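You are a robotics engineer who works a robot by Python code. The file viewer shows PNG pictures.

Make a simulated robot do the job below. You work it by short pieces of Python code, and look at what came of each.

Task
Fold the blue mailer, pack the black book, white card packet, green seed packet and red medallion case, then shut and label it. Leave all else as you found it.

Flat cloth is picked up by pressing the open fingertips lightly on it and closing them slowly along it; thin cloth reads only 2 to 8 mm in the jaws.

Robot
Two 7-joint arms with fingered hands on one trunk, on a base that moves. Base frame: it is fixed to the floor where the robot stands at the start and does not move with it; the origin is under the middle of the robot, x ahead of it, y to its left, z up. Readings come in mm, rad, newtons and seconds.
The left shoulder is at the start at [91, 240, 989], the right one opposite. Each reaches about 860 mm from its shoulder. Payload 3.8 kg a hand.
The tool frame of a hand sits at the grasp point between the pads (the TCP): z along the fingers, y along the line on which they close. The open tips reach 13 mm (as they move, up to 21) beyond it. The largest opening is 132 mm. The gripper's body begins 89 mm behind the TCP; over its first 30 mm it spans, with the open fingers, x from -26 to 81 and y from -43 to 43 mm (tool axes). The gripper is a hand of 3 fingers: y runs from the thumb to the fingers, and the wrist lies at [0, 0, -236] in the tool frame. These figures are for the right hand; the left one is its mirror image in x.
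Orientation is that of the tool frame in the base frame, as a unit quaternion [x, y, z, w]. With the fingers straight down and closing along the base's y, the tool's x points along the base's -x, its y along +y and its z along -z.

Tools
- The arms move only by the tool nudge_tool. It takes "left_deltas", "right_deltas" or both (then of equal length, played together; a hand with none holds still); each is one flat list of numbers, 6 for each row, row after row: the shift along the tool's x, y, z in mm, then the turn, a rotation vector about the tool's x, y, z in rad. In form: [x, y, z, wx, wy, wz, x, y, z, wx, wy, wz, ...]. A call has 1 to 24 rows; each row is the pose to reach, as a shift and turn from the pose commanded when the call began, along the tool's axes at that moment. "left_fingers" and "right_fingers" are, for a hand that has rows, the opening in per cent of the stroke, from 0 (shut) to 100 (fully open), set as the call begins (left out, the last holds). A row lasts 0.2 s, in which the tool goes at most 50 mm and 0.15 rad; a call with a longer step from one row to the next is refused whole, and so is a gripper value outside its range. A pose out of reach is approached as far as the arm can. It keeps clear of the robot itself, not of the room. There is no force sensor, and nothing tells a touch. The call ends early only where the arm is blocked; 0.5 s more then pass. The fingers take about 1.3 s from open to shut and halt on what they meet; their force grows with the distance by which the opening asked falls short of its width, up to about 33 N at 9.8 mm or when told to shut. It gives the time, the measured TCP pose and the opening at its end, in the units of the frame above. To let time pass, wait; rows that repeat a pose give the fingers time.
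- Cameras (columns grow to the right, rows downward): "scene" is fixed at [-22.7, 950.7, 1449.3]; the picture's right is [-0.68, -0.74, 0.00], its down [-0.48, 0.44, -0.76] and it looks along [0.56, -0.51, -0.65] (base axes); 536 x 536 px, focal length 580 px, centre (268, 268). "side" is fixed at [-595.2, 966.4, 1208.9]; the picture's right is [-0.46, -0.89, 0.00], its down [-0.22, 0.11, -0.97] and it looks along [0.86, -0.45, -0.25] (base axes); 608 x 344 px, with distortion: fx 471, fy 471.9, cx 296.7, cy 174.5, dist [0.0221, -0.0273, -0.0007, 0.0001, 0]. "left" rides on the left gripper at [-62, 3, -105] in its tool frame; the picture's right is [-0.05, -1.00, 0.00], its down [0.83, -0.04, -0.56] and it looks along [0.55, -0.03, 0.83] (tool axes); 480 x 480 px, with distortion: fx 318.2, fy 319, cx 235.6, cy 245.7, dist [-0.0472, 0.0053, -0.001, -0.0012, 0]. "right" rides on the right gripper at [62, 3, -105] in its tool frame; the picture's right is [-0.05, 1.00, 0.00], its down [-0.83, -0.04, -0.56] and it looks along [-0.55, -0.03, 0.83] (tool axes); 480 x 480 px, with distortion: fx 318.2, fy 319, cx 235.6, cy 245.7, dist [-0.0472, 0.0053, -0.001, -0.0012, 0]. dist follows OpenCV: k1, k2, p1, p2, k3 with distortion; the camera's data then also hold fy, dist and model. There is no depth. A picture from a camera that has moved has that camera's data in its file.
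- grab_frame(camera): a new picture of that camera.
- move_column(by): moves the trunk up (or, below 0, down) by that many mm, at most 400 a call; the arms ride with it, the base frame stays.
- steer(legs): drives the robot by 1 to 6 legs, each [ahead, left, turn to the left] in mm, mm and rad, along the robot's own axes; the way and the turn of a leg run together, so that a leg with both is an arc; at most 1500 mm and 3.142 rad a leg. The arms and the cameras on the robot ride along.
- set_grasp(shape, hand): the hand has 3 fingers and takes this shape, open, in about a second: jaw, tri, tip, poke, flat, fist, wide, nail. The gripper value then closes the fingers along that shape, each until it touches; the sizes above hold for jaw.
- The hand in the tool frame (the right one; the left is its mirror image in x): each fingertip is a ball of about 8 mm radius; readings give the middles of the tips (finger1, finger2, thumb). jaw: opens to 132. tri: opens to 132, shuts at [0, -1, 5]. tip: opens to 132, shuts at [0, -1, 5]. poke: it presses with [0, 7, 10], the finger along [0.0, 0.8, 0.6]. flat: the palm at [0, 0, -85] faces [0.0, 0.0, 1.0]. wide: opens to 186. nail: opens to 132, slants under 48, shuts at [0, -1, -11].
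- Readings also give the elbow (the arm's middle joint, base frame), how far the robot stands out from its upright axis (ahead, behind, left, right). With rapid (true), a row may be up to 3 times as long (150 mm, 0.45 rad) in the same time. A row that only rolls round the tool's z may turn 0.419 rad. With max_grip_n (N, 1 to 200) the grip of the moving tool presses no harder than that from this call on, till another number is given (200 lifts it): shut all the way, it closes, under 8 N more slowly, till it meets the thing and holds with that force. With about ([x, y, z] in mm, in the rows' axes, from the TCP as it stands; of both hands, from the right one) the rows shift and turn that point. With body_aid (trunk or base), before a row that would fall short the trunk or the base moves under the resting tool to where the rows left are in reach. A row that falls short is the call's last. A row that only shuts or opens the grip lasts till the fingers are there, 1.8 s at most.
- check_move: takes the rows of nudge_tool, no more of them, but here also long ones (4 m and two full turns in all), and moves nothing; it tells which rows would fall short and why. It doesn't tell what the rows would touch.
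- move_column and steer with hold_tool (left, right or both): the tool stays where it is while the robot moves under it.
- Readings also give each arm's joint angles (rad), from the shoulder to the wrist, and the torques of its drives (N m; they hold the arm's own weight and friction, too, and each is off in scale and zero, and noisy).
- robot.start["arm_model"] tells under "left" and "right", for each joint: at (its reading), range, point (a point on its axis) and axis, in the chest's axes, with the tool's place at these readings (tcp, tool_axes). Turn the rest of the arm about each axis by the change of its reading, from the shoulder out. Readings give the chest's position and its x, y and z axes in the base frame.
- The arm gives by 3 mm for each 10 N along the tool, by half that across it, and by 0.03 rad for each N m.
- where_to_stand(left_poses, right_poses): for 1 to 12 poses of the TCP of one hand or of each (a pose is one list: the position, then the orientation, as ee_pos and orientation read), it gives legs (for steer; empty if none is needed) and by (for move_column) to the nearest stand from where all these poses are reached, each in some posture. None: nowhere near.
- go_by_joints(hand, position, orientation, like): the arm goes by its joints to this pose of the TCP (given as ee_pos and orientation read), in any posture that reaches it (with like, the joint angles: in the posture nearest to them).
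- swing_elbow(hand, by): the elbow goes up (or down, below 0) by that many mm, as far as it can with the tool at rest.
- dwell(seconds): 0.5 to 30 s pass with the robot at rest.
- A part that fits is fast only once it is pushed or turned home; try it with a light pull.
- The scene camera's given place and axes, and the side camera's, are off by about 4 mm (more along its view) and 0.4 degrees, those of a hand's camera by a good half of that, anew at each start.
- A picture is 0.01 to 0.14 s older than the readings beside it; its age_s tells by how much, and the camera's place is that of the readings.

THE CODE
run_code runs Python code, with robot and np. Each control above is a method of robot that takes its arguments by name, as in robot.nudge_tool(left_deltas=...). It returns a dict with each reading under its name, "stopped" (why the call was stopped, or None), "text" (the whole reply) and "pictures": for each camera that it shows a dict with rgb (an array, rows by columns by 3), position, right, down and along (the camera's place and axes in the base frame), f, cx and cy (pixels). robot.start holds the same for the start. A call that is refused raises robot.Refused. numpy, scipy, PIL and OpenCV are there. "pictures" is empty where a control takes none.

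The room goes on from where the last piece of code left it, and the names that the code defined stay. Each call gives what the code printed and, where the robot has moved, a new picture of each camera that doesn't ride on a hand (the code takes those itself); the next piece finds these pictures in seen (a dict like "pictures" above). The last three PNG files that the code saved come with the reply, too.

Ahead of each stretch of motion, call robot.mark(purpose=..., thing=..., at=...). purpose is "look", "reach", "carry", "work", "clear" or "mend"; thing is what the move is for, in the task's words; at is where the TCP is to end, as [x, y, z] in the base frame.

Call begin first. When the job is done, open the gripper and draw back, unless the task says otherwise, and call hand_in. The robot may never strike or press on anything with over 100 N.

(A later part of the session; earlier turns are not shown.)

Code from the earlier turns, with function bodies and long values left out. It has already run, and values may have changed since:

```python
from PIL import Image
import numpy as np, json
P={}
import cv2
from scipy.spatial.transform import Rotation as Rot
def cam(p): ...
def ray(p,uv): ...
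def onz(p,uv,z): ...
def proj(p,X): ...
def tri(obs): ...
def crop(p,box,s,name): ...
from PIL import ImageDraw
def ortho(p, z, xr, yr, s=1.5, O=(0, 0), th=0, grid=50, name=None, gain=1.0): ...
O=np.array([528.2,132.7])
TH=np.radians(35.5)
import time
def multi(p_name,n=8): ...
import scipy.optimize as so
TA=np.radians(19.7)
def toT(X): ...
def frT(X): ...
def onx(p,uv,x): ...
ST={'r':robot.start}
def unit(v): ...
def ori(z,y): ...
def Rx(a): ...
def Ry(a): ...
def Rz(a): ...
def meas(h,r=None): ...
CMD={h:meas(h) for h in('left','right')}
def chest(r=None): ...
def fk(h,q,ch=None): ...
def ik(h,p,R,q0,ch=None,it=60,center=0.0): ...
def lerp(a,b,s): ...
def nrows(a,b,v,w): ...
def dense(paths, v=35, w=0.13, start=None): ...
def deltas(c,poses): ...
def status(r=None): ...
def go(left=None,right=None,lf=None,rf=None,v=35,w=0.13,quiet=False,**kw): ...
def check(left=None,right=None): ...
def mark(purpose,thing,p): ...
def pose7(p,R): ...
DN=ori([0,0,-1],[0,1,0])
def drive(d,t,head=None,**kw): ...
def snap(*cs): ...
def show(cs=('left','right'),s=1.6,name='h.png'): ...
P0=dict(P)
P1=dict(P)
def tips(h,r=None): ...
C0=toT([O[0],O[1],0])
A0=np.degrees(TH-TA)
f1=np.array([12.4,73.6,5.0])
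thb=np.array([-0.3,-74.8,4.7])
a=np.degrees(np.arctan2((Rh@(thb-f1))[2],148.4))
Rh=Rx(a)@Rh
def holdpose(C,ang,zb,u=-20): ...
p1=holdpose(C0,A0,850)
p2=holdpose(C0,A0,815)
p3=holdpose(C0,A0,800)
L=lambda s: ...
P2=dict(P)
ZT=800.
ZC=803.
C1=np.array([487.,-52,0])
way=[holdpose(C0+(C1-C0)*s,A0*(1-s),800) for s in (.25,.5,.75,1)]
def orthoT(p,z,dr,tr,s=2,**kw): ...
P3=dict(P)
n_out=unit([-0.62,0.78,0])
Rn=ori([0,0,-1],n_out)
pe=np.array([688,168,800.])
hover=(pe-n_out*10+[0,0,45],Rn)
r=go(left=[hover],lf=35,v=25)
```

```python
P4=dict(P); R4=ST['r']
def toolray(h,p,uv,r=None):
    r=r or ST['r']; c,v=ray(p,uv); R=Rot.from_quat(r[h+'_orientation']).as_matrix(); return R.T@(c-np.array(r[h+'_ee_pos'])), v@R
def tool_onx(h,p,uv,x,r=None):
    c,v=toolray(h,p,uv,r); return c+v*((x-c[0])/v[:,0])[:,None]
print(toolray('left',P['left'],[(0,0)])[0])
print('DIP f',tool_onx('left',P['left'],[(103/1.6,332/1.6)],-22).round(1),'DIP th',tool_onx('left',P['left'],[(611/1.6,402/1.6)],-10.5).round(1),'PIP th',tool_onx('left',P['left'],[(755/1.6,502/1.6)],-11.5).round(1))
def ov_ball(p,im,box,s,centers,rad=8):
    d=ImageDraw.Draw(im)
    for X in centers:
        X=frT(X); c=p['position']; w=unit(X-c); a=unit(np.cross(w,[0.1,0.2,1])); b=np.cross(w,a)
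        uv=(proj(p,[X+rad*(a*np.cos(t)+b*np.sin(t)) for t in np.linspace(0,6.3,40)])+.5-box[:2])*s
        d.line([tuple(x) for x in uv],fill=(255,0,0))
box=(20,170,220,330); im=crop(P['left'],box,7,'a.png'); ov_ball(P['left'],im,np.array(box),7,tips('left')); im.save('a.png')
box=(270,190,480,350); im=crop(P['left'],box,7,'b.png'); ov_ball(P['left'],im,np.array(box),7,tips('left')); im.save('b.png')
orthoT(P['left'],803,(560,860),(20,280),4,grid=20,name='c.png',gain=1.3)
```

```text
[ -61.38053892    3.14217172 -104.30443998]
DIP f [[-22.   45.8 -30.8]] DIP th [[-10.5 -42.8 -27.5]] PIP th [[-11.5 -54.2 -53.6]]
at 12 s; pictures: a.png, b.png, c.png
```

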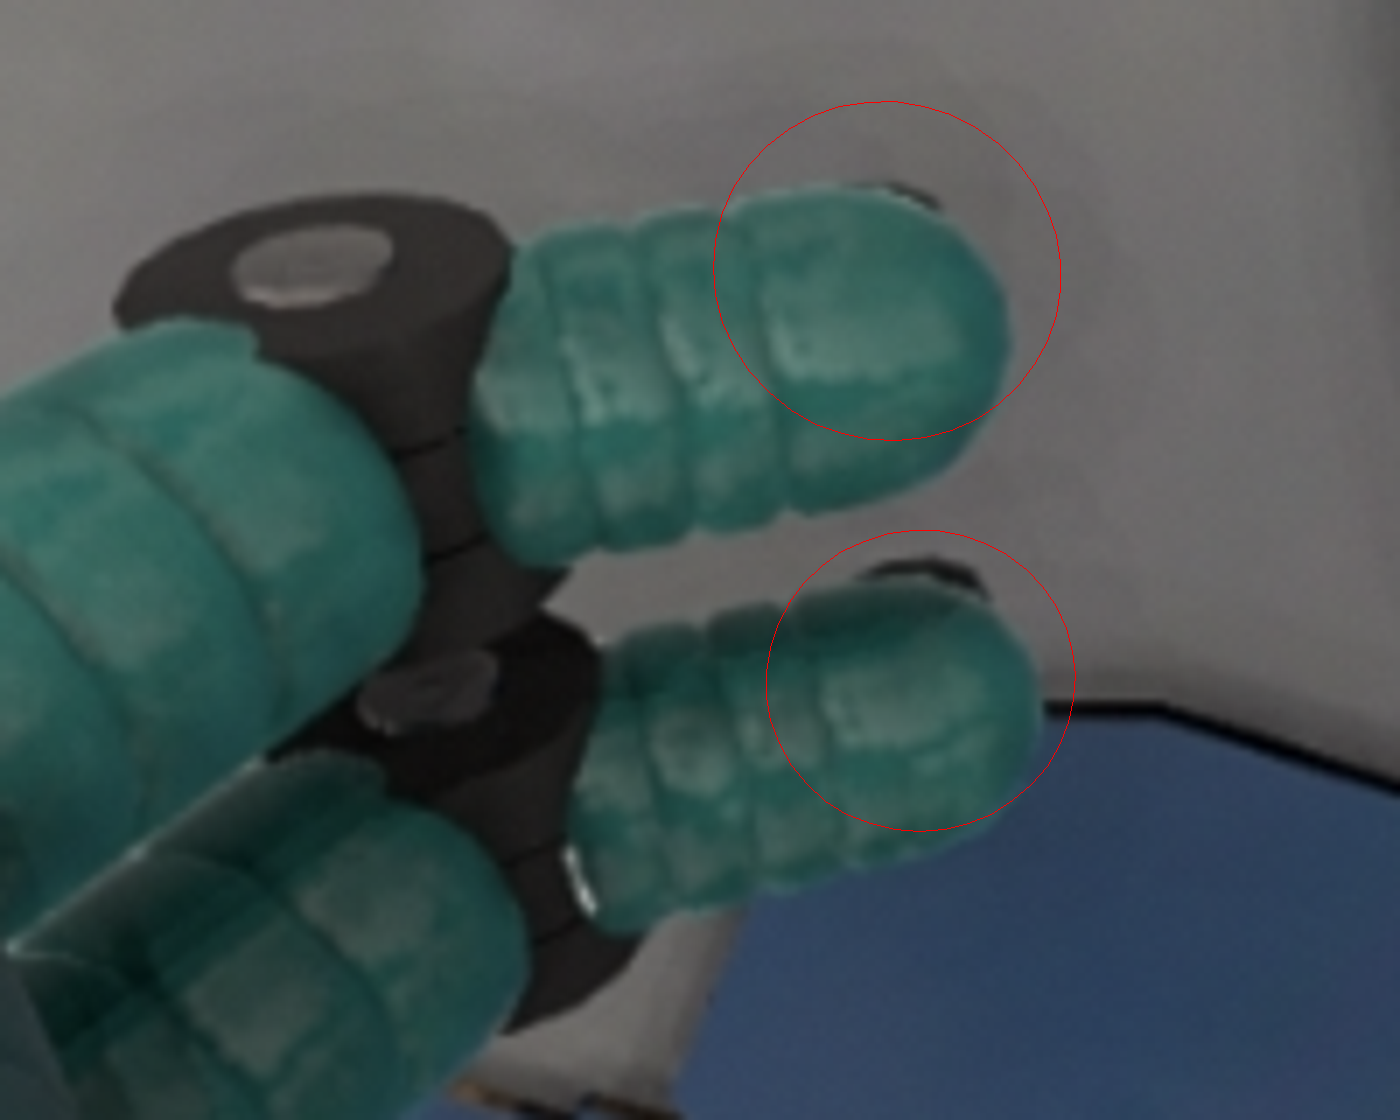

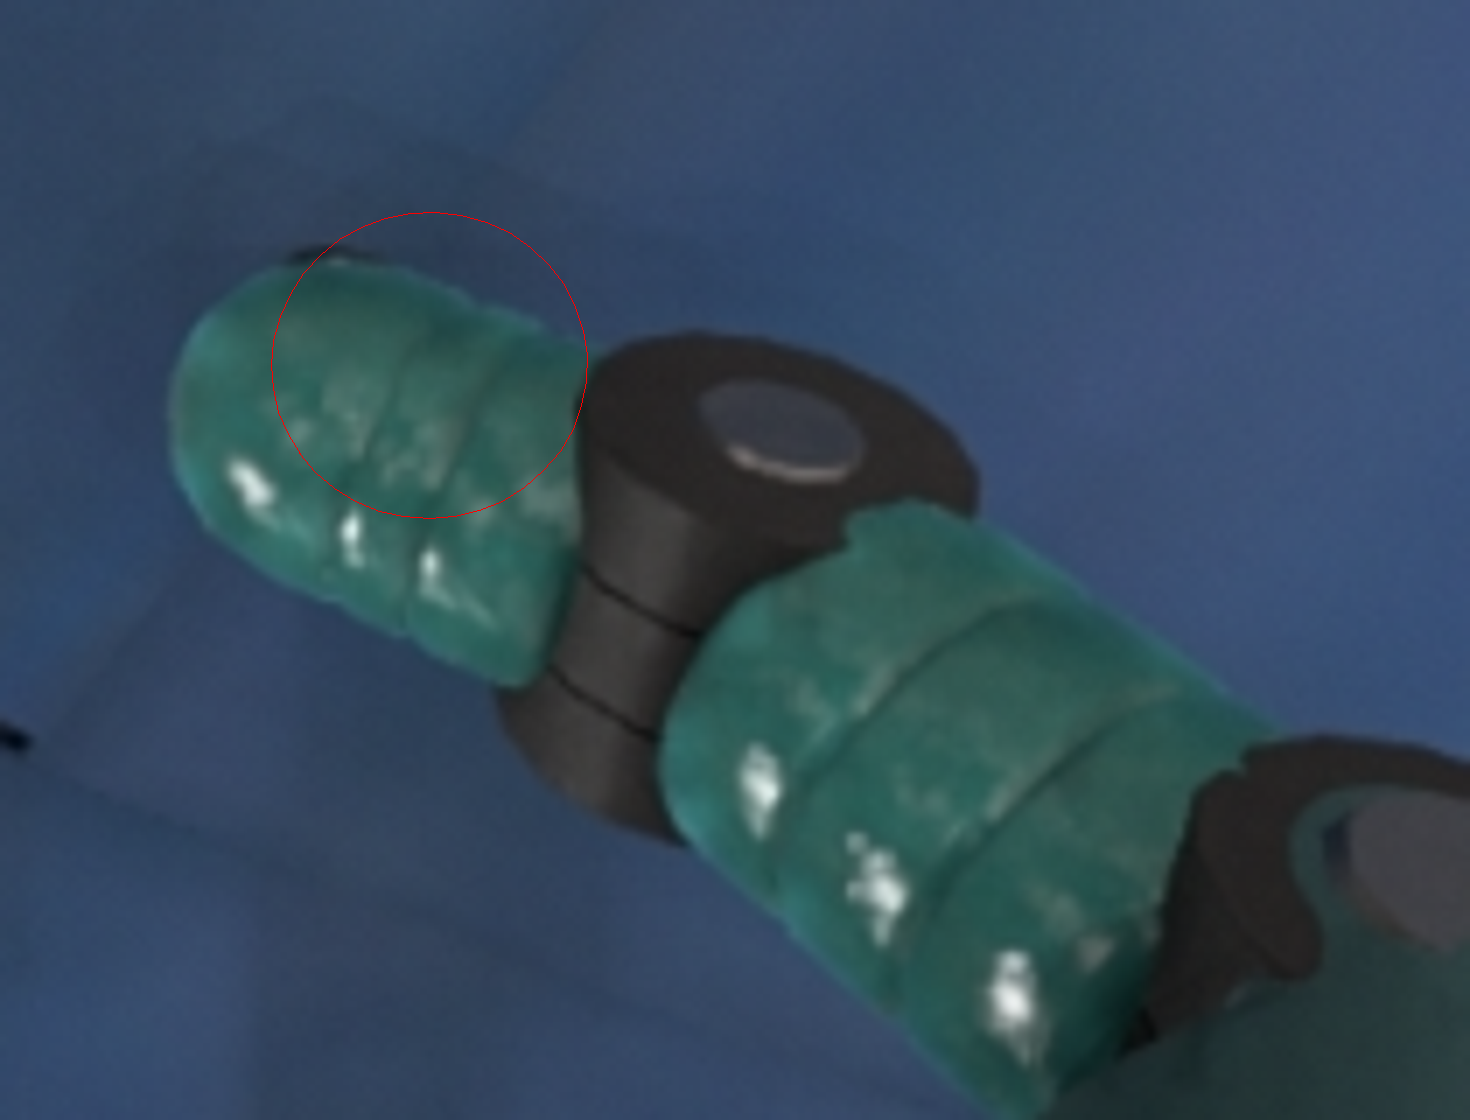

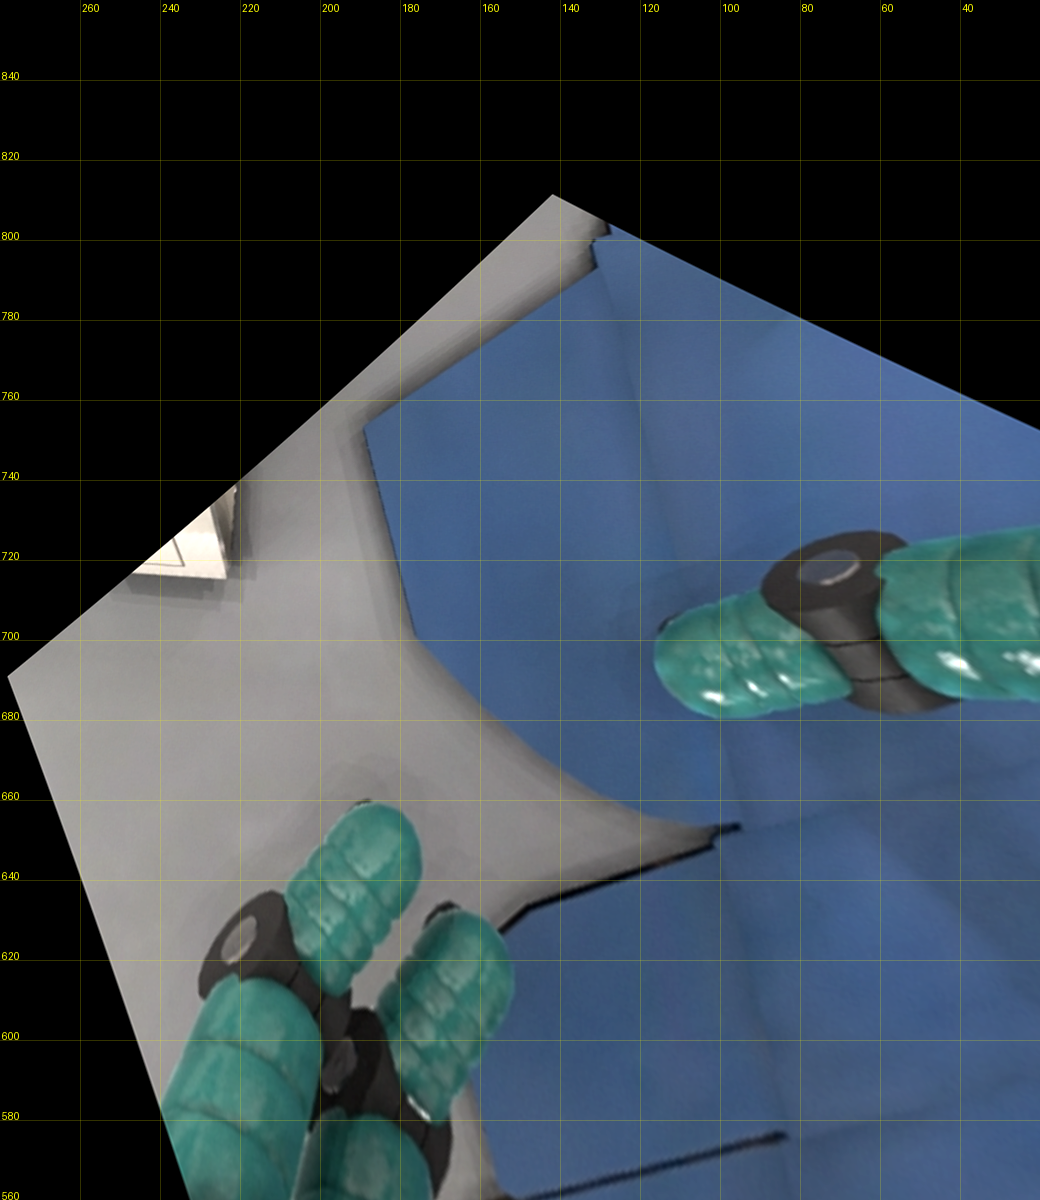

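```python
g=robot.grab_frame(camera='left'); print([k for k in g.keys()]); print(g.get('left_fingertips'),g.get('left_grip_width'))
from skimage import measure
```

```text
['stopped', 'text', 'taken', 'pictures']
None None
Traceback (most recent call last):
  File "code14", line 3, in <module>
    from skimage import measure
ModuleNotFoundError: No module named 'skimage'
at 12 s; pictures: none, as the robot has not moved
```

```python
def bluescore(rgb):
    a=rgb.astype(np.float32); a=cv2.GaussianBlur(a,(0,0),0.6)
    return a
def blue_edges(p,step=3):
    a=bluescore(p['rgb']); R_,G_,B_=a[...,0],a[...,1],a[...,2]
    sc=B_-R_; m=((B_-R_)>0.30*B_)&((B_-G_)>0.14*B_)&(B_>35)
    m=cv2.morphologyEx(m.astype(np.uint8),cv2.MORPH_OPEN,np.ones((3,3),np.uint8))
    green=((G_-R_)>12)&((G_-B_)>-6)
    green=cv2.dilate(cv2.morphologyEx(green.astype(np.uint8),cv2.MORPH_OPEN,np.ones((3,3),np.uint8)),np.ones((11,11),np.uint8))
    cs,_=cv2.findContours(m,cv2.RETR_EXTERNAL,cv2.CHAIN_APPROX_NONE); out=[]
    H,W=m.shape
    from scipy.ndimage import map_coordinates as mc
    for c in cs:
        c=c[:,0].astype(float)
        if cv2.contourArea(c.astype(np.float32))<800: continue
        n=len(c)
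        for i in range(0,n,step):
            x,y=c[i]
            if x<6 or y<6 or x>W-7 or y>H-7 or green[int(y),int(x)]: continue
            t=c[(i+3)%n]-c[i-3]
            if np.linalg.norm(t)<3: continue
            t=t/np.linalg.norm(t); nn=np.array([-t[1],t[0]]); s=np.linspace(-4,4,33)
            pr=mc(sc,[y+nn[1]*s,x+nn[0]*s],order=1)
            if pr[0]<pr[-1]: pr=pr[::-1]; nn=-nn
            hi,lo=pr[:4].mean(),pr[-4:].mean()
            if hi-lo<22: continue
            k=np.argmax(pr<(hi+lo)/2)
            if k==0: continue
            f=(pr[k-1]-(hi+lo)/2)/(pr[k-1]-pr[k]); out.append(np.array([x,y])+nn*(s[k-1]+f*.25))
    return np.array(out)
VIEWS=[(P0,'scene',0),(P0,'side',0),(P0,'left',0),(P0,'right',0),(P1,'scene',0),(P1,'side',0),(P1,'left',0),(P1,'right',0),(P2,'left',0),(P2,'right',0),(P2,'scene',0),(P3,'left',1),(P3,'right',1),(P3,'scene',1),(P3,'side',1),(P4,'left',1),(P4,'scene',1),(P4,'side',1)]
ED=[blue_edges(PP[c],2 if c in('scene','side') else 4) for PP,c,k in VIEWS]
print([len(e) for e in ED])
ims=[]
for i in (0,3,7,8,13,15):
    PP,c,k=VIEWS[i]; im=Image.fromarray(PP[c]['rgb']).crop((0,0,480,480)); d=ImageDraw.Draw(im)
    for x,y in ED[i]: d.point((x,y),fill=(255,0,0))
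    ims.append(im)
o=Image.new('RGB',(1440,960))
for i,im in enumerate(ims): o.paste(im,(i%3*480,i//3*480))
o.save('a.png')
```

```text
[257, 193, 88, 199, 324, 171, 45, 274, 269, 158, 257, 269, 117, 223, 184, 192, 257, 170]
at 12 s; pictures: a.png
```

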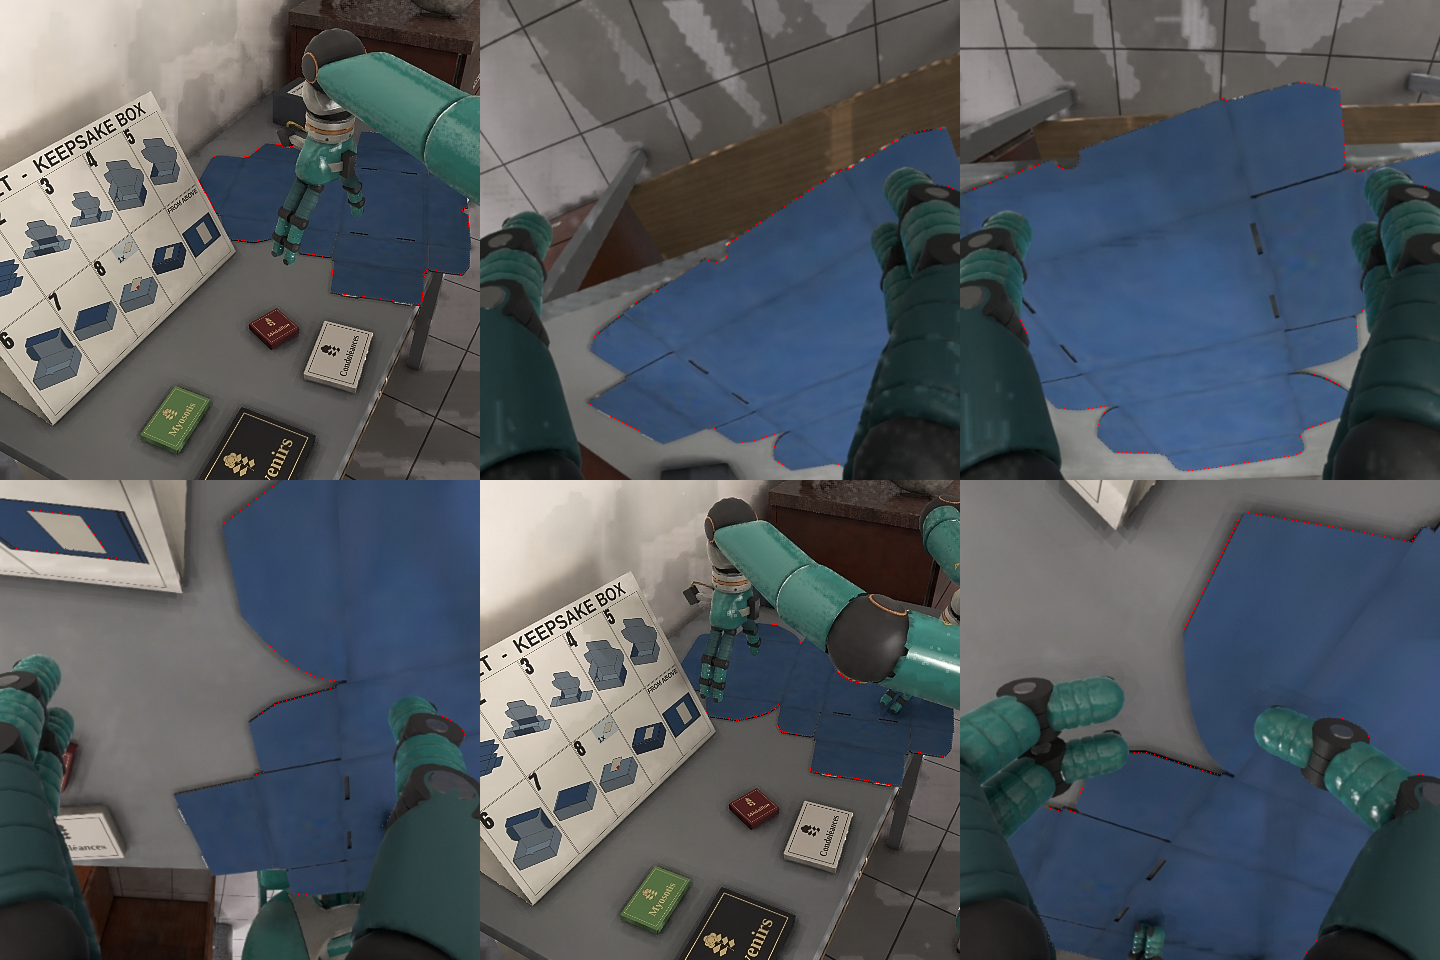

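```python
HP0=np.array([(-156,10),(-156,120),(-154,121),(-151,167),(-138,193),(-85,193),(-80,199),(-76,200),(-74,285),(74,285),(76,200),(80,199),(85,193),(138,193),(151,167),(154,121),(157,120),(163,135),(176,149),(197,165),(222,180),(279,180),(302,112),(309,112),(310,107),(368,106),(377,102),(381,92)],float)
def fullpoly(H): return np.r_[H,H[::-1]*[1,-1]]
def corr(p,e):
    q=dict(p); R=np.array([p['right'],p['down'],p['along']],float)
    q['position']=np.array(p['position'])+e[:3]@R
    R2=Rot.from_rotvec(np.radians(e[3:])).as_matrix().T@R
    q['right'],q['down'],q['along']=R2; return q
def segd(pts,poly):
    a=poly; b=np.roll(poly,-1,0); ab=b-a; ap=pts[:,None]-a[None]
    t=np.clip((ap*ab).sum(-1)/((ab*ab).sum(-1)+1e-9),0,1); dv=ap-t[...,None]*ab; dd=np.linalg.norm(dv,axis=-1); k=dd.argmin(1); i=np.arange(len(pts))
    sg=np.sign(ab[k,0]*ap[i,k,1]-ab[k,1]*ap[i,k,0]); return dd[i,k]*sg
CN=['scene','side','left','right']
def unpack(x):
    i=0;ce={c:x[6*j:6*j+6] for j,c in enumerate(CN)}; poses=x[24:30].reshape(2,3); H=x[30:30+HP0.size].reshape(-1,2); pv=x[30+HP0.size:].reshape(-1,6); return ce,poses,H,pv
hv=[i for i,v in enumerate(VIEWS) if v[1] in('left','right')]
def res(x,ret=False):
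    ce,poses,H,pv=unpack(x); out=[]
    for i,(PP,c,k) in enumerate(VIEWS):
        e=ce[c]+(pv[hv.index(i)] if i in hv else 0)
        p=corr(PP[c],e); F=fullpoly(H); W=frT(np.c_[F,np.zeros(len(F))]@Rz(poses[k][2]).T+[poses[k][0],poses[k][1],ZC])
        R,K,d,cc=cam(p); Y=(W-cc)@R.T; Y[:,2]=np.maximum(Y[:,2],5); uv=Y[:,:2]/Y[:,2:]*K[0,0]
        out.append(segd(UN[i],uv))
    if ret: return out
    pri=[ce[c]/np.array([4,4,6,.4,.4,.4] if c in('scene','side') else [2.5,2.5,3.5,.25,.25,.25]) for c in CN]
    H=H.copy()
    sym=np.r_[(H[2:9]*[-1,1]-H[15:8:-1]).ravel()/0.3]
    rr=np.concatenate(out)/1.0; rr=np.sign(rr)*np.sqrt(np.log1p(rr**2/1.0))*0.7
    return np.r_[rr,np.concatenate(pri),((H-HP0)/4).ravel(),sym,(pv/np.array([.6,.6,.6,.1,.1,.1])).ravel()]
UN=[]
for i,(PP,c,k) in enumerate(VIEWS):
    R,K,d,cc=cam(PP[c]); UN.append(cv2.undistortPoints(ED[i].reshape(-1,1,2),K,d).reshape(-1,2)*K[0,0])
x0=np.r_[np.zeros(24),540,-52,15.8,532,-57,14,HP0.ravel(),np.zeros(6*len(hv))]
t0=time.time(); sol=so.least_squares(res,x0,max_nfev=25,x_scale=1.0); print(time.time()-t0,sol.cost)
ce,poses,H,pv=unpack(sol.x)
for c in CN: print(c,ce[c].round(2))
print(poses.round(2)); print(H.round(1).tolist()); print(pv.round(2)); print([round(float(np.median(np.abs(o))),2) for o in res(sol.x,True)])
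```

```text
50.336023569107056 1282.5690586041605
scene [-0.18  0.57  5.52 -0.14  0.    0.04]
side [-2.71  1.18  1.89 -0.    0.09  0.11]
left [ 1.97 -3.15 -2.62  0.08  0.2   0.24]
right [ 1.75  1.18  2.5   0.14  0.12 -0.11]
[[541.62 -50.01  15.96]
 [532.74 -51.87  14.06]]
[[-156.1, 9.9], [-156.4, 119.4], [-154.2, 121.9], [-151.0, 169.4], [-138.5, 194.3], [-86.1, 194.1], [-81.6, 190.1], [-76.0, 204.0], [-72.7, 283.2], [72.6, 283.2], [76.0, 204.0], [81.6, 190.1], [86.1, 194.1], [138.5, 194.2], [150.9, 169.4], [154.2, 121.9], [159.0, 116.9], [165.7, 133.8], [177.3, 148.5], [196.7, 164.3], [223.6, 180.4], [278.9, 180.4], [303.1, 113.5], [309.9, 113.4], [311.0, 106.8], [367.9, 106.3], [375.9, 101.2], [381.5, 91.9]]
[[-0.05 -0.13 -0.26  0.02 -0.01  0.03]
 [ 0.03  0.08  1.07  0.05  0.03 -0.04]
 [-0.01 -0.03  0.08  0.01 -0.01 -0.  ]
 [ 0.2  -0.22 -0.88 -0.01 -0.    0.  ]
 [ 0.22  0.15  0.54 -0.01  0.04  0.01]
 [-0.23  0.29 -0.19 -0.07 -0.05  0.02]
 [ 0.15  0.4   0.32 -0.02  0.03  0.01]
 [ 0.14 -0.26  0.09  0.05  0.04 -0.  ]
 [ 0.01 -0.84 -1.03  0.02 -0.02  0.  ]]
[0.17, 0.15, 0.25, 0.23, 0.25, 0.16, 0.47, 0.18, 0.37, 0.28, 0.18, 0.32, 0.17, 0.24, 0.17, 0.15, 0.26, 0.15]
at 12 s; pictures: none, as the robot has not moved
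```

```python
CE=ce; HP=H.copy()
def snap(*cs):
    for c in cs or ('scene','side','left','right'): P[c]=corr(robot.grab_frame(camera=c)['pictures'][c],CE[c])
BX={'c':np.array([532.74,-51.87,0]),'a':14.06}
def RB(): return Rz(BX['a'])
def bp(u,v,z): return RB()@np.array([u,v,0.])+[BX['c'][0],BX['c'][1],ZT+z]
def ib(X): return (np.array(X,float)-[BX['c'][0],BX['c'][1],ZT])@RB()
snap('left')
pl=P['left']
print('DIP f',tool_onx('left',pl,[(103/1.6,332/1.6)],-22).round(1),'DIP th',tool_onx('left',pl,[(611/1.6,402/1.6)],-10.5).round(1),'PIP th',tool_onx('left',pl,[(755/1.6,502/1.6)],-11.5).round(1))
for w in (0,2,4):
    print(w,tool_onx('left',pl,[(19.5+x/7,169.5+y/7) for x,y in((850,185),(895,185),(940,205))],-11.7-w).round(1).tolist(),tool_onx('left',pl,[(19.5+x/7,169.5+y/7) for x,y in((860,578),(925,558),(975,570),(990,598))],12.2-w).round(1).tolist())
box=(20,170,370,330); im=crop(pl,box,4,'a.png'); ov_ball(pl,im,np.array(box),4,tips('left')); im.save('a.png')
Sm=corr(multi('scene',6),CE['scene']); box=(245,195,305,245); im=crop(Sm,box,20,'b.png'); ov_ball(Sm,im,np.array(box),20,tips('left')); im.save('b.png')
Dm=corr(multi('side',6),CE['side']); box=(260,160,305,195); im=crop(Dm,box,26,'c.png'); ov_ball(Dm,im,np.array(box),26,tips('left')); im.save('c.png')
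```

```text
DIP f [[-22.   48.5 -22.7]] DIP th [[-10.5 -48.8 -21.7]] PIP th [[-11.5 -60.9 -50. ]]
0 [[-11.7, 35.1, 8.7], [-11.7, 32.6, 9.0], [-11.7, 29.6, 6.7]] [[12.2, 36.3, 4.9], [12.2, 32.9, 7.2], [12.2, 29.6, 6.2], [12.2, 28.2, 3.3]]
2 [[-13.7, 33.8, 4.5], [-13.7, 31.5, 4.7], [-13.7, 28.6, 2.5]] [[10.2, 35.4, 2.0], [10.2, 32.1, 4.3], [10.2, 28.9, 3.3], [10.2, 27.5, 0.6]]
4 [[-15.7, 32.6, 0.3], [-15.7, 30.3, 0.5], [-15.7, 27.5, -1.6]] [[8.2, 34.5, -0.8], [8.2, 31.2, 1.5], [8.2, 28.2, 0.5], [8.2, 26.8, -2.2]]
at 12 s; pictures: a.png, b.png, c.png
```

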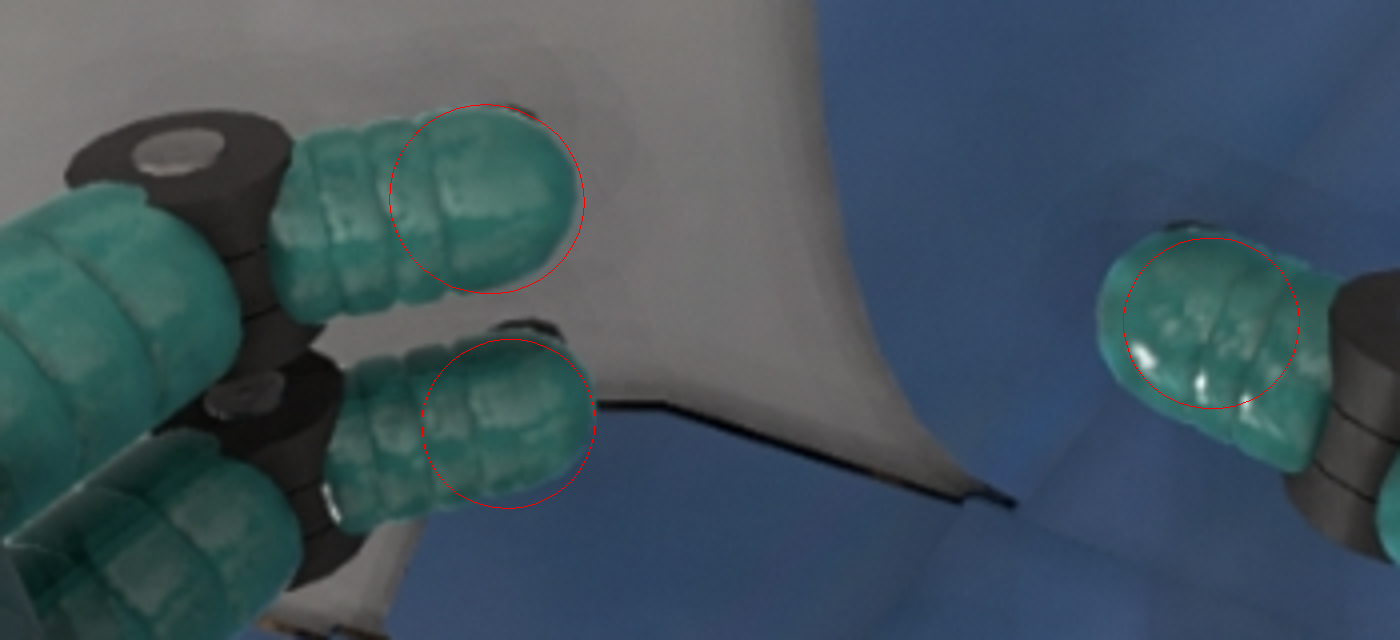

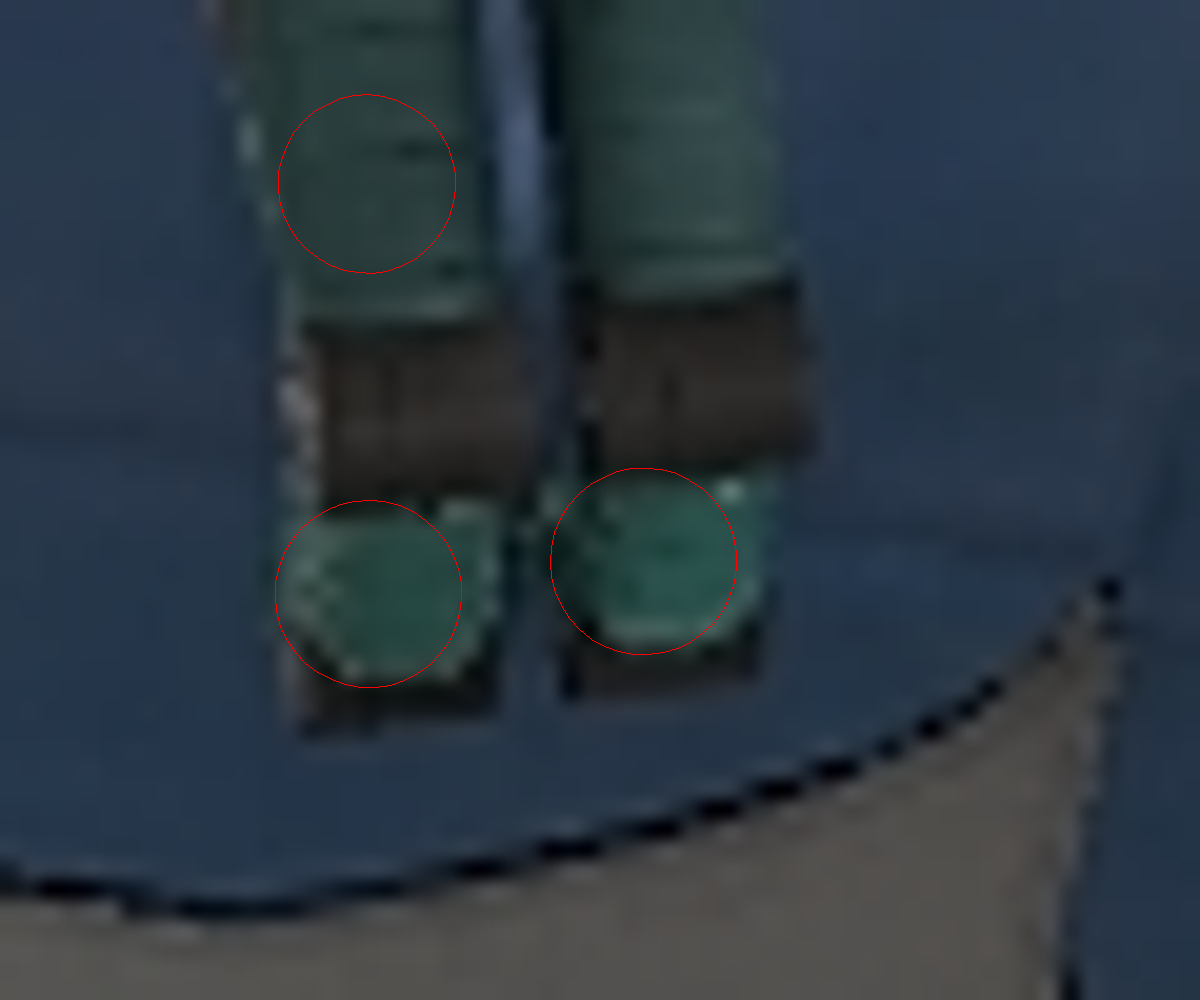

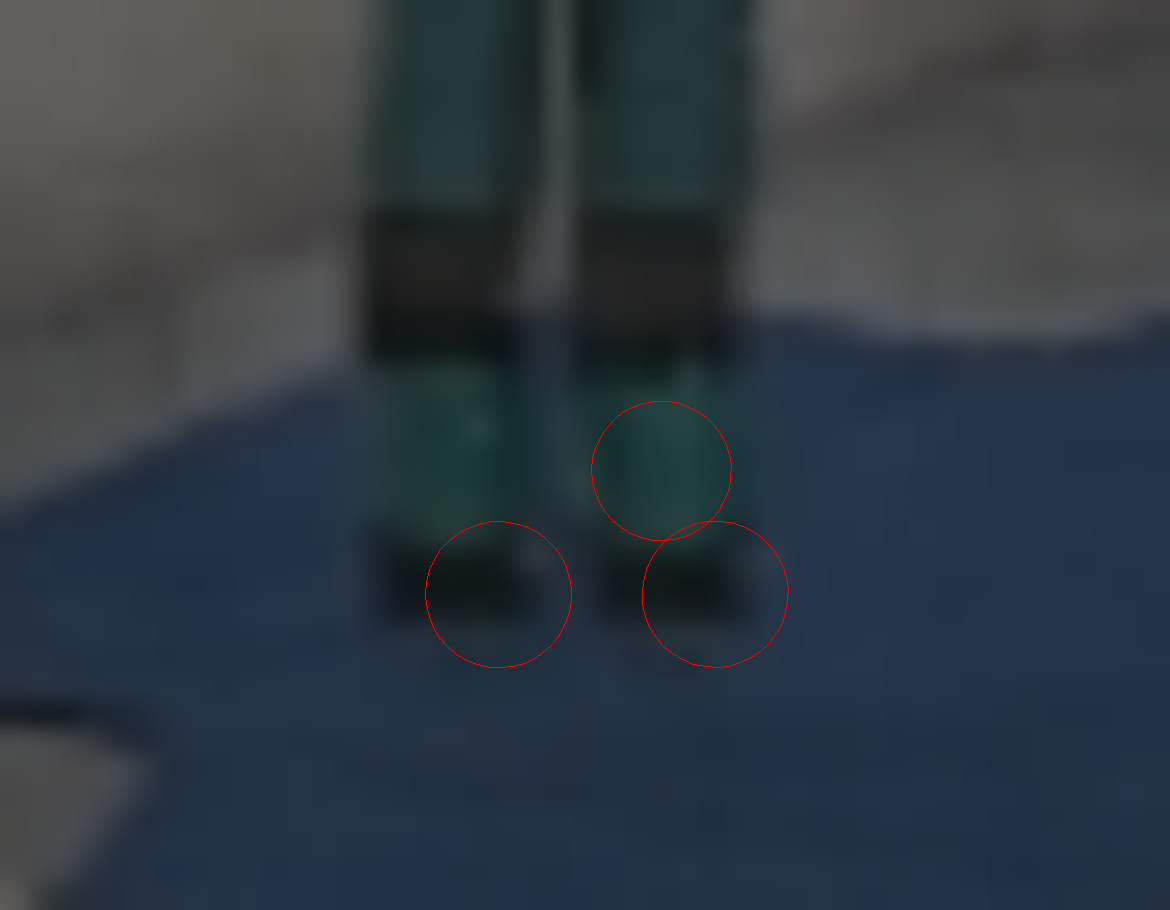

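```python
NAIL=np.array([0,27.5,0.0])
def at(pt_tool,X,R): return (np.array(X,float)-R@np.array(pt_tool,float),R)
def rotax(ax,deg): return Rot.from_rotvec(unit(ax)*np.radians(deg)).as_matrix()
nb=np.array([-0.514,0.858,0]); n_out=RB()@nb
def tiltout(n,deg):  # hand leaning so that the wrist goes toward n; fingers (+y) on the n side
    a=np.radians(deg); return ori(-n*np.sin(a)+np.array([0,0,-np.cos(a)]),n)
Rn=tiltout(n_out,9)
e0=bp(207,170.5,0)
print((Rn@(np.array([0,-30,2])-NAIL)).round(1))
hp=lambda zb: holdpose(BX['c'],BX['a'],zb)
up=(CMD['right'][0]+[0,0,10],CMD['right'][1])
l1=at(NAIL,e0+n_out*11+[0,0,28],Rn); l2=at(NAIL,e0+n_out*11+[0,0,8],Rn); l3=at(NAIL,e0+n_out*9+[0,0,-1.5],Rn)
mark('reach','blue mailer lid flap',l3[0])
r=go(left=[lerp(CMD['left'],l1,.3),l1,l2,l3],right=[up,hp(812),hp(806),hp(798)],v=[10,20,12,5])
print(r['left_fingertips'],r['left_grip_width']); p,R=meas('left'); print('nail',ib(p+R@NAIL).round(1), 'rtips',ib(tips('right')).round(1))
snap(); show()
```

```text
[ 40.4 -40.4   7. ]
left pos [703.4 152.2 803.1] err [-1.6  1.2  0.3] rot [ 0.2 -0.1 -0.2] w 46.9 q [2.28, 1.16, -1.7, 1.49, -1.29, 1.23, -0.03] elbow [ 446.  360. 1081.]
right pos [513.8 -54.4 816. ] err [0.5 2.3 3. ] rot [-0.2 -0.5  0.1] w 131.4 q [2.14, 0.88, -1.29, 2.32, 1.24, -1.56, 0.13] elbow [ 491. -378. 1038.]
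t 13.9 stopped None chest [137. -47. 995.]
[[-11.1, 31.5, -11.1], [11.6, 31.7, -10.6], [-0.2, -32.5, -10.6]] 46.9
nail [201.2 179.9  -1.2] rtips [[-28.2  76.    8.5]
 [ -6.2  76.1  19.2]
 [-17.  -73.   10.2]]
at 14 s; pictures: scene, side, h.png
```

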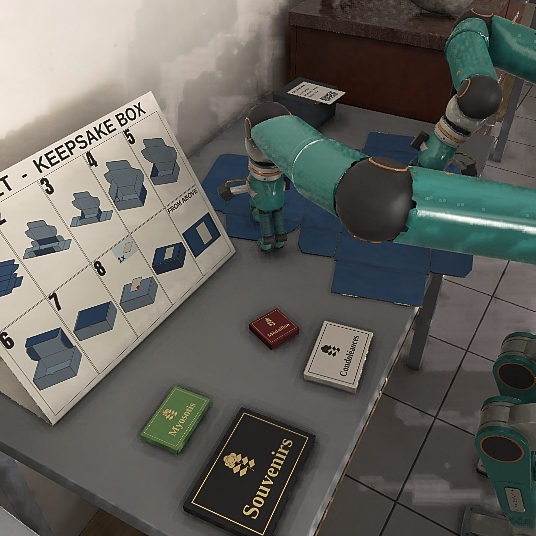

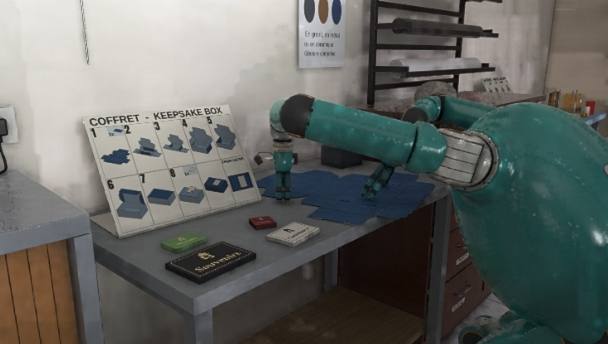

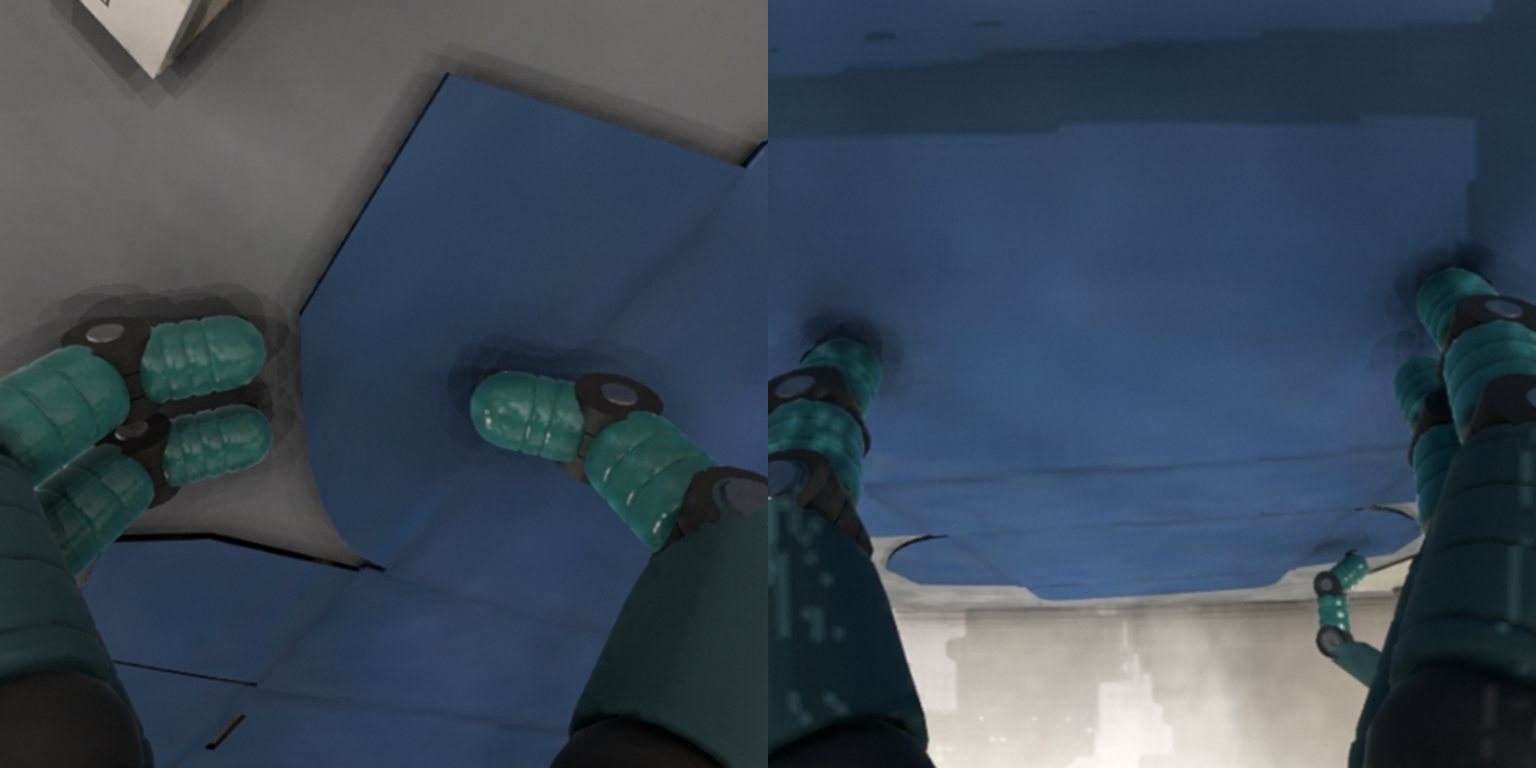

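```python
p,R=CMD['left']
w=[(p-n_out*3+[0,0,-1.5],R),(p-n_out*14.5+[0,0,-1.5],R)]
mark('work','blue mailer lid flap',w[-1][0])
r=go(left=w,v=3)
print(r['left_fingertips'],r['left_grip_width'],r['left_joint torques']); p,R=meas('left'); print('nail',ib(p+R@NAIL).round(1), 'ltips',ib(tips('left')).round(1))
Pprev=dict(P); snap(); show()
crop(P['left'],(90,150,270,330),7,'a.png')
```

```text
left pos [713.9 143.1 801.6] err [-1.3  2.4  0.3] rot [ 0.2 -0.1 -0.2] w 48.6 q [2.27, 1.12, -1.69, 1.44, -1.28, 1.24, -0.04] elbow [ 452.  349. 1079.]
right pos [513.4 -54.5 816. ] err [0.  2.2 3. ] rot [-0.1 -0.4  0. ] w 132.0 q [2.14, 0.88, -1.29, 2.32, 1.25, -1.56, 0.13] elbow [ 491. -378. 1038.]
t 15.6 stopped None chest [137. -47. 995.]
[[-11.3, 31.8, -10.8], [11.7, 31.1, -11.0], [0.3, -32.3, -12.6]] 48.6 [14.87, 2.31, 6.07, -0.88, -0.08, -0.67, 0.08]
nail [209.2 168.5  -2.7] ltips [[215.9 179.3   7.4]
 [196.5 167.    7.6]
 [238.1 119.2  19.1]]
at 16 s; pictures: scene, side, h.png, a.png
```

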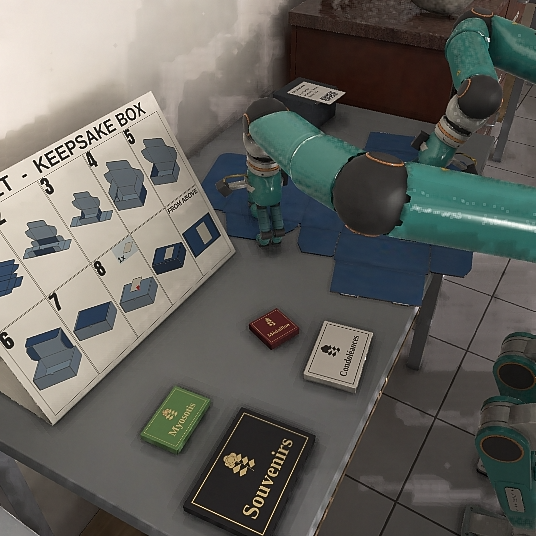

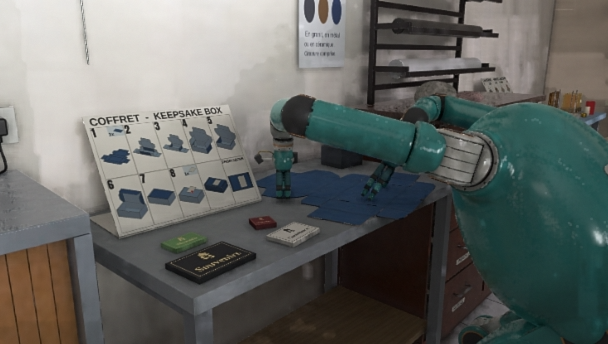

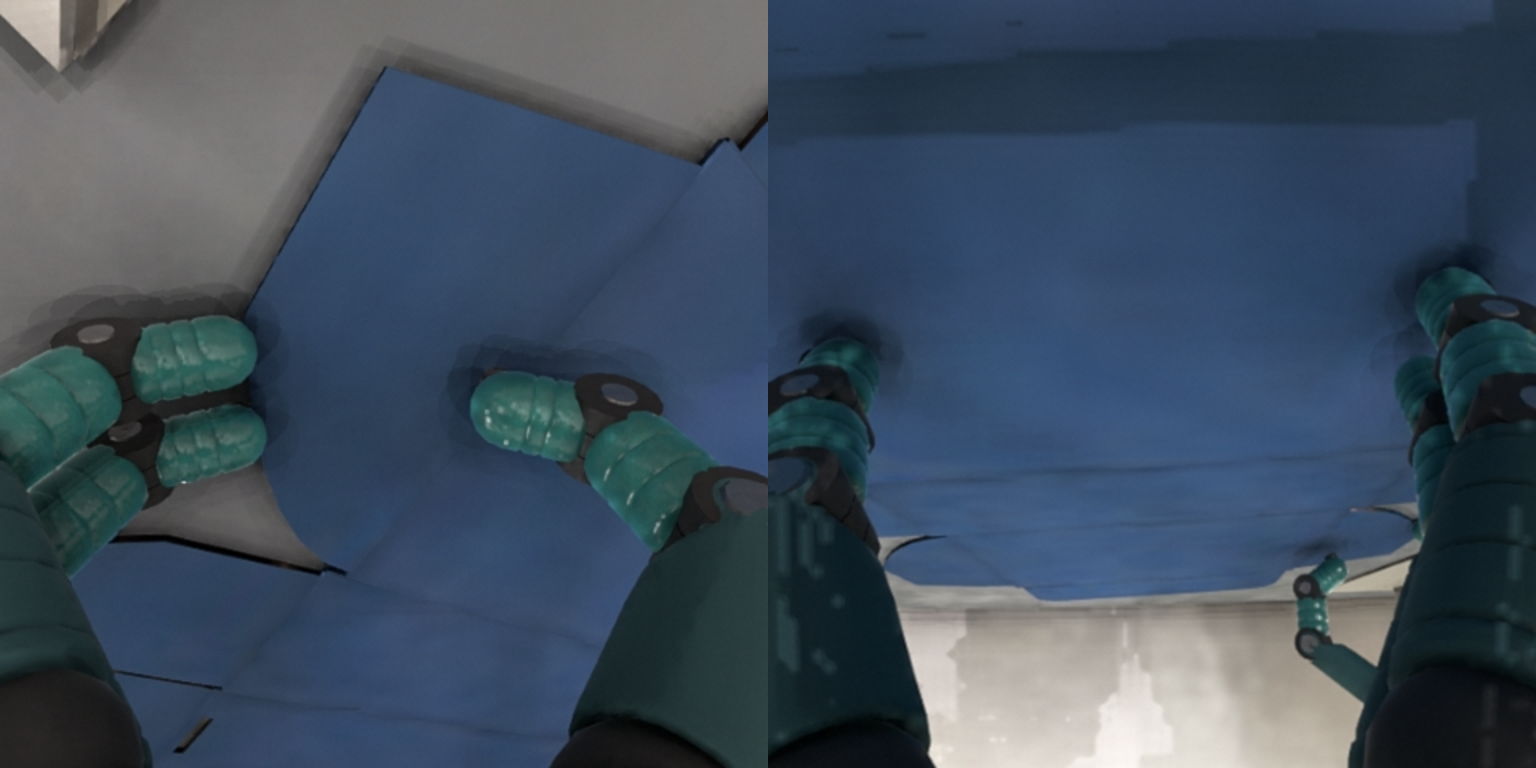

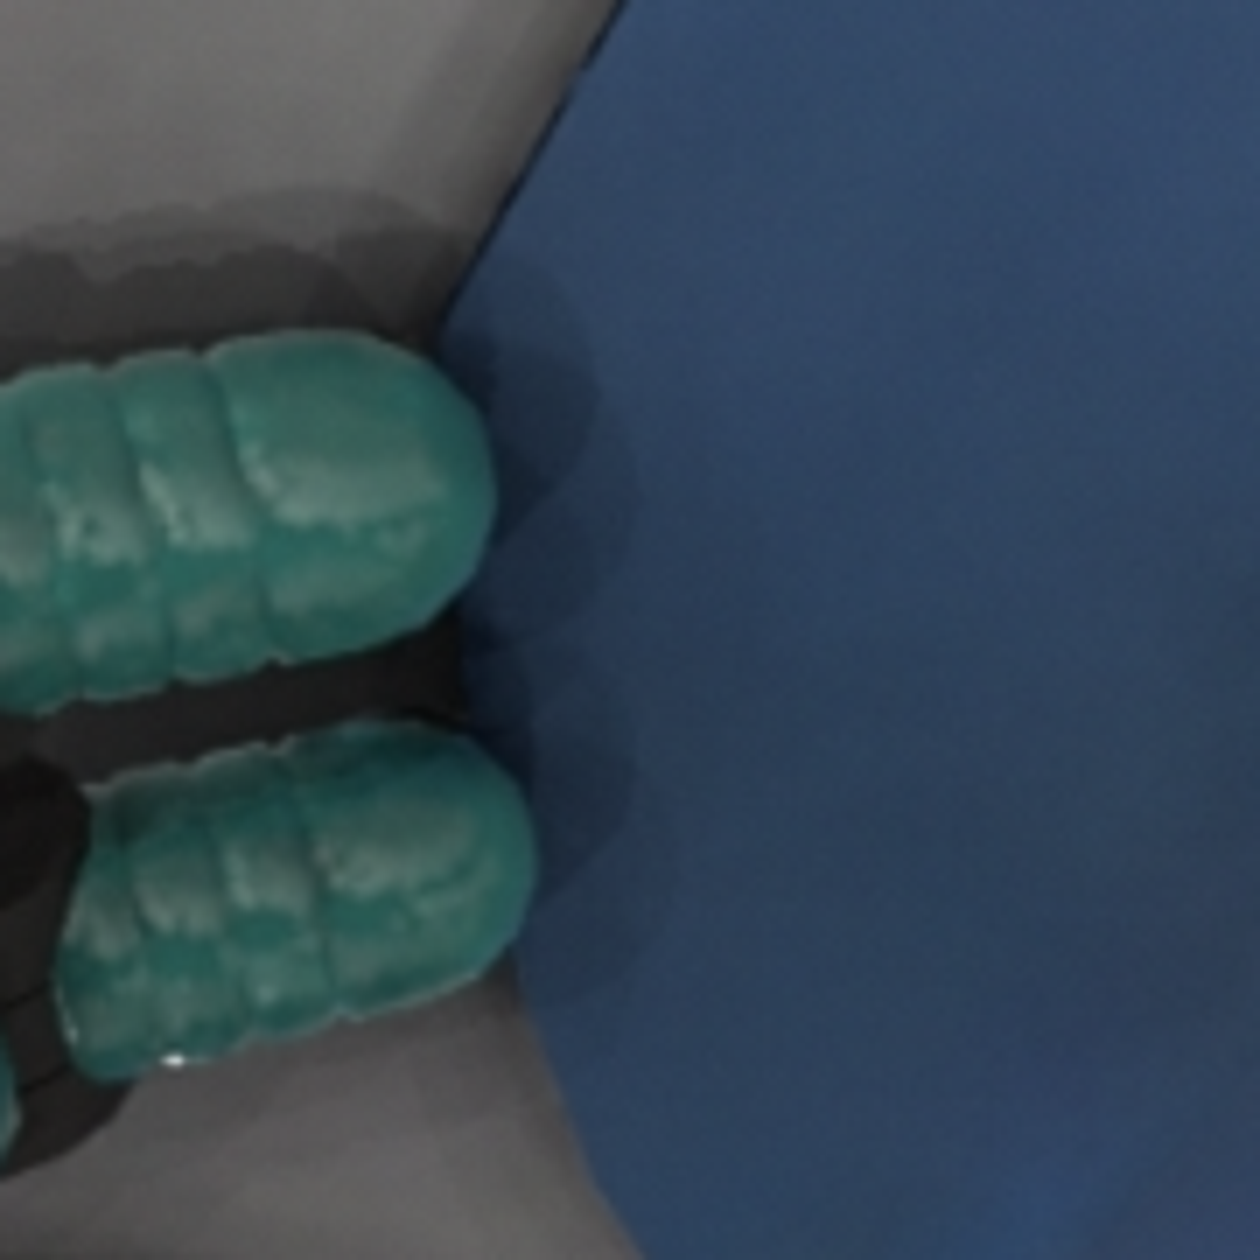

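```python
LOG=[]
_nudge=robot.nudge_tool
def go(left=None,right=None,lf=None,rf=None,v=35,w=0.13,quiet=False,**kw):
    paths={h:[(np.array(p,float),R) for p,R in x] for h,x in(('left',left),('right',right)) if x}
    rows=dense(paths,v,w); n=len(next(iter(rows.values()))); nch=int(np.ceil(n/24)); sz=int(np.ceil(n/nch))
    for i in range(0,n,sz):
        a={h+'_deltas':deltas(CMD[h],rows[h][i:i+sz]) for h in rows}
        if i==0:
            if lf is not None:a['left_fingers']=lf
            if rf is not None:a['right_fingers']=rf
        r=robot.nudge_tool(**a,**kw); ST['r']=r
        if r['stopped']:
            print('STOPPED',r['text'][:700])
            for h in rows: CMD[h]=meas(h)
            LOG.append((r,dict(CMD))); break
        for h in rows: CMD[h]=rows[h][i:i+sz][-1]
        LOG.append((r,dict(CMD)))
    if not quiet: status()
    return r
p,R=CMD['left']; vin=RB()@np.array([0,-1.,0])
w=[(p+vin*(57*(1-np.cos(a))+1.5*a/0.35)+[0,0,57*np.sin(a)],R) for a in np.radians([3,7,12,17,22])]
mark('work','blue mailer lid flap',w[-1][0])
r=go(left=w,v=6)
print(r['left_fingertips'],r['left_grip_width'],r['left_joint torques'],r['right_joint torques']); p,R=meas('left'); print('nail',ib(p+R@NAIL).round(1), 'ltips',ib(tips('left')).round(1))
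snap(); show()
crop(P['side'],(230,140,350,220),10,'a.png')
```

```text
left pos [714.1 135.9 823.6] err [-2.5  0.8  0.9] rot [ 0.1 -0.2 -0.2] w 47.5 q [2.3, 1.11, -1.67, 1.42, -1.27, 1.28, -0.04] elbow [ 452.  342. 1086.]
right pos [513.1 -55.7 816.9] err [-0.2  1.   3.9] rot [-0.3 -0.5 -0.1] w 131.9 q [2.14, 0.88, -1.29, 2.32, 1.25, -1.56, 0.13] elbow [ 491. -378. 1038.]
t 17.1 stopped None chest [137. -47. 995.]
[[-11.5, 31.1, -11.5], [11.9, 31.0, -10.3], [0.3, -32.3, -12.6]] 47.5 [15.6, 3.17, 6.45, -1.61, -0.12, -0.1, -0.01] [8.24, 0.92, 3.82, -0.59, 0.47, 0.22, 0.27]
nail [207.7 161.5  19.3] ltips [[214.8 171.9  30.1]
 [194.8 159.7  28.8]
 [236.5 112.2  41.1]]
at 17 s; pictures: scene, side, h.png, a.png
```

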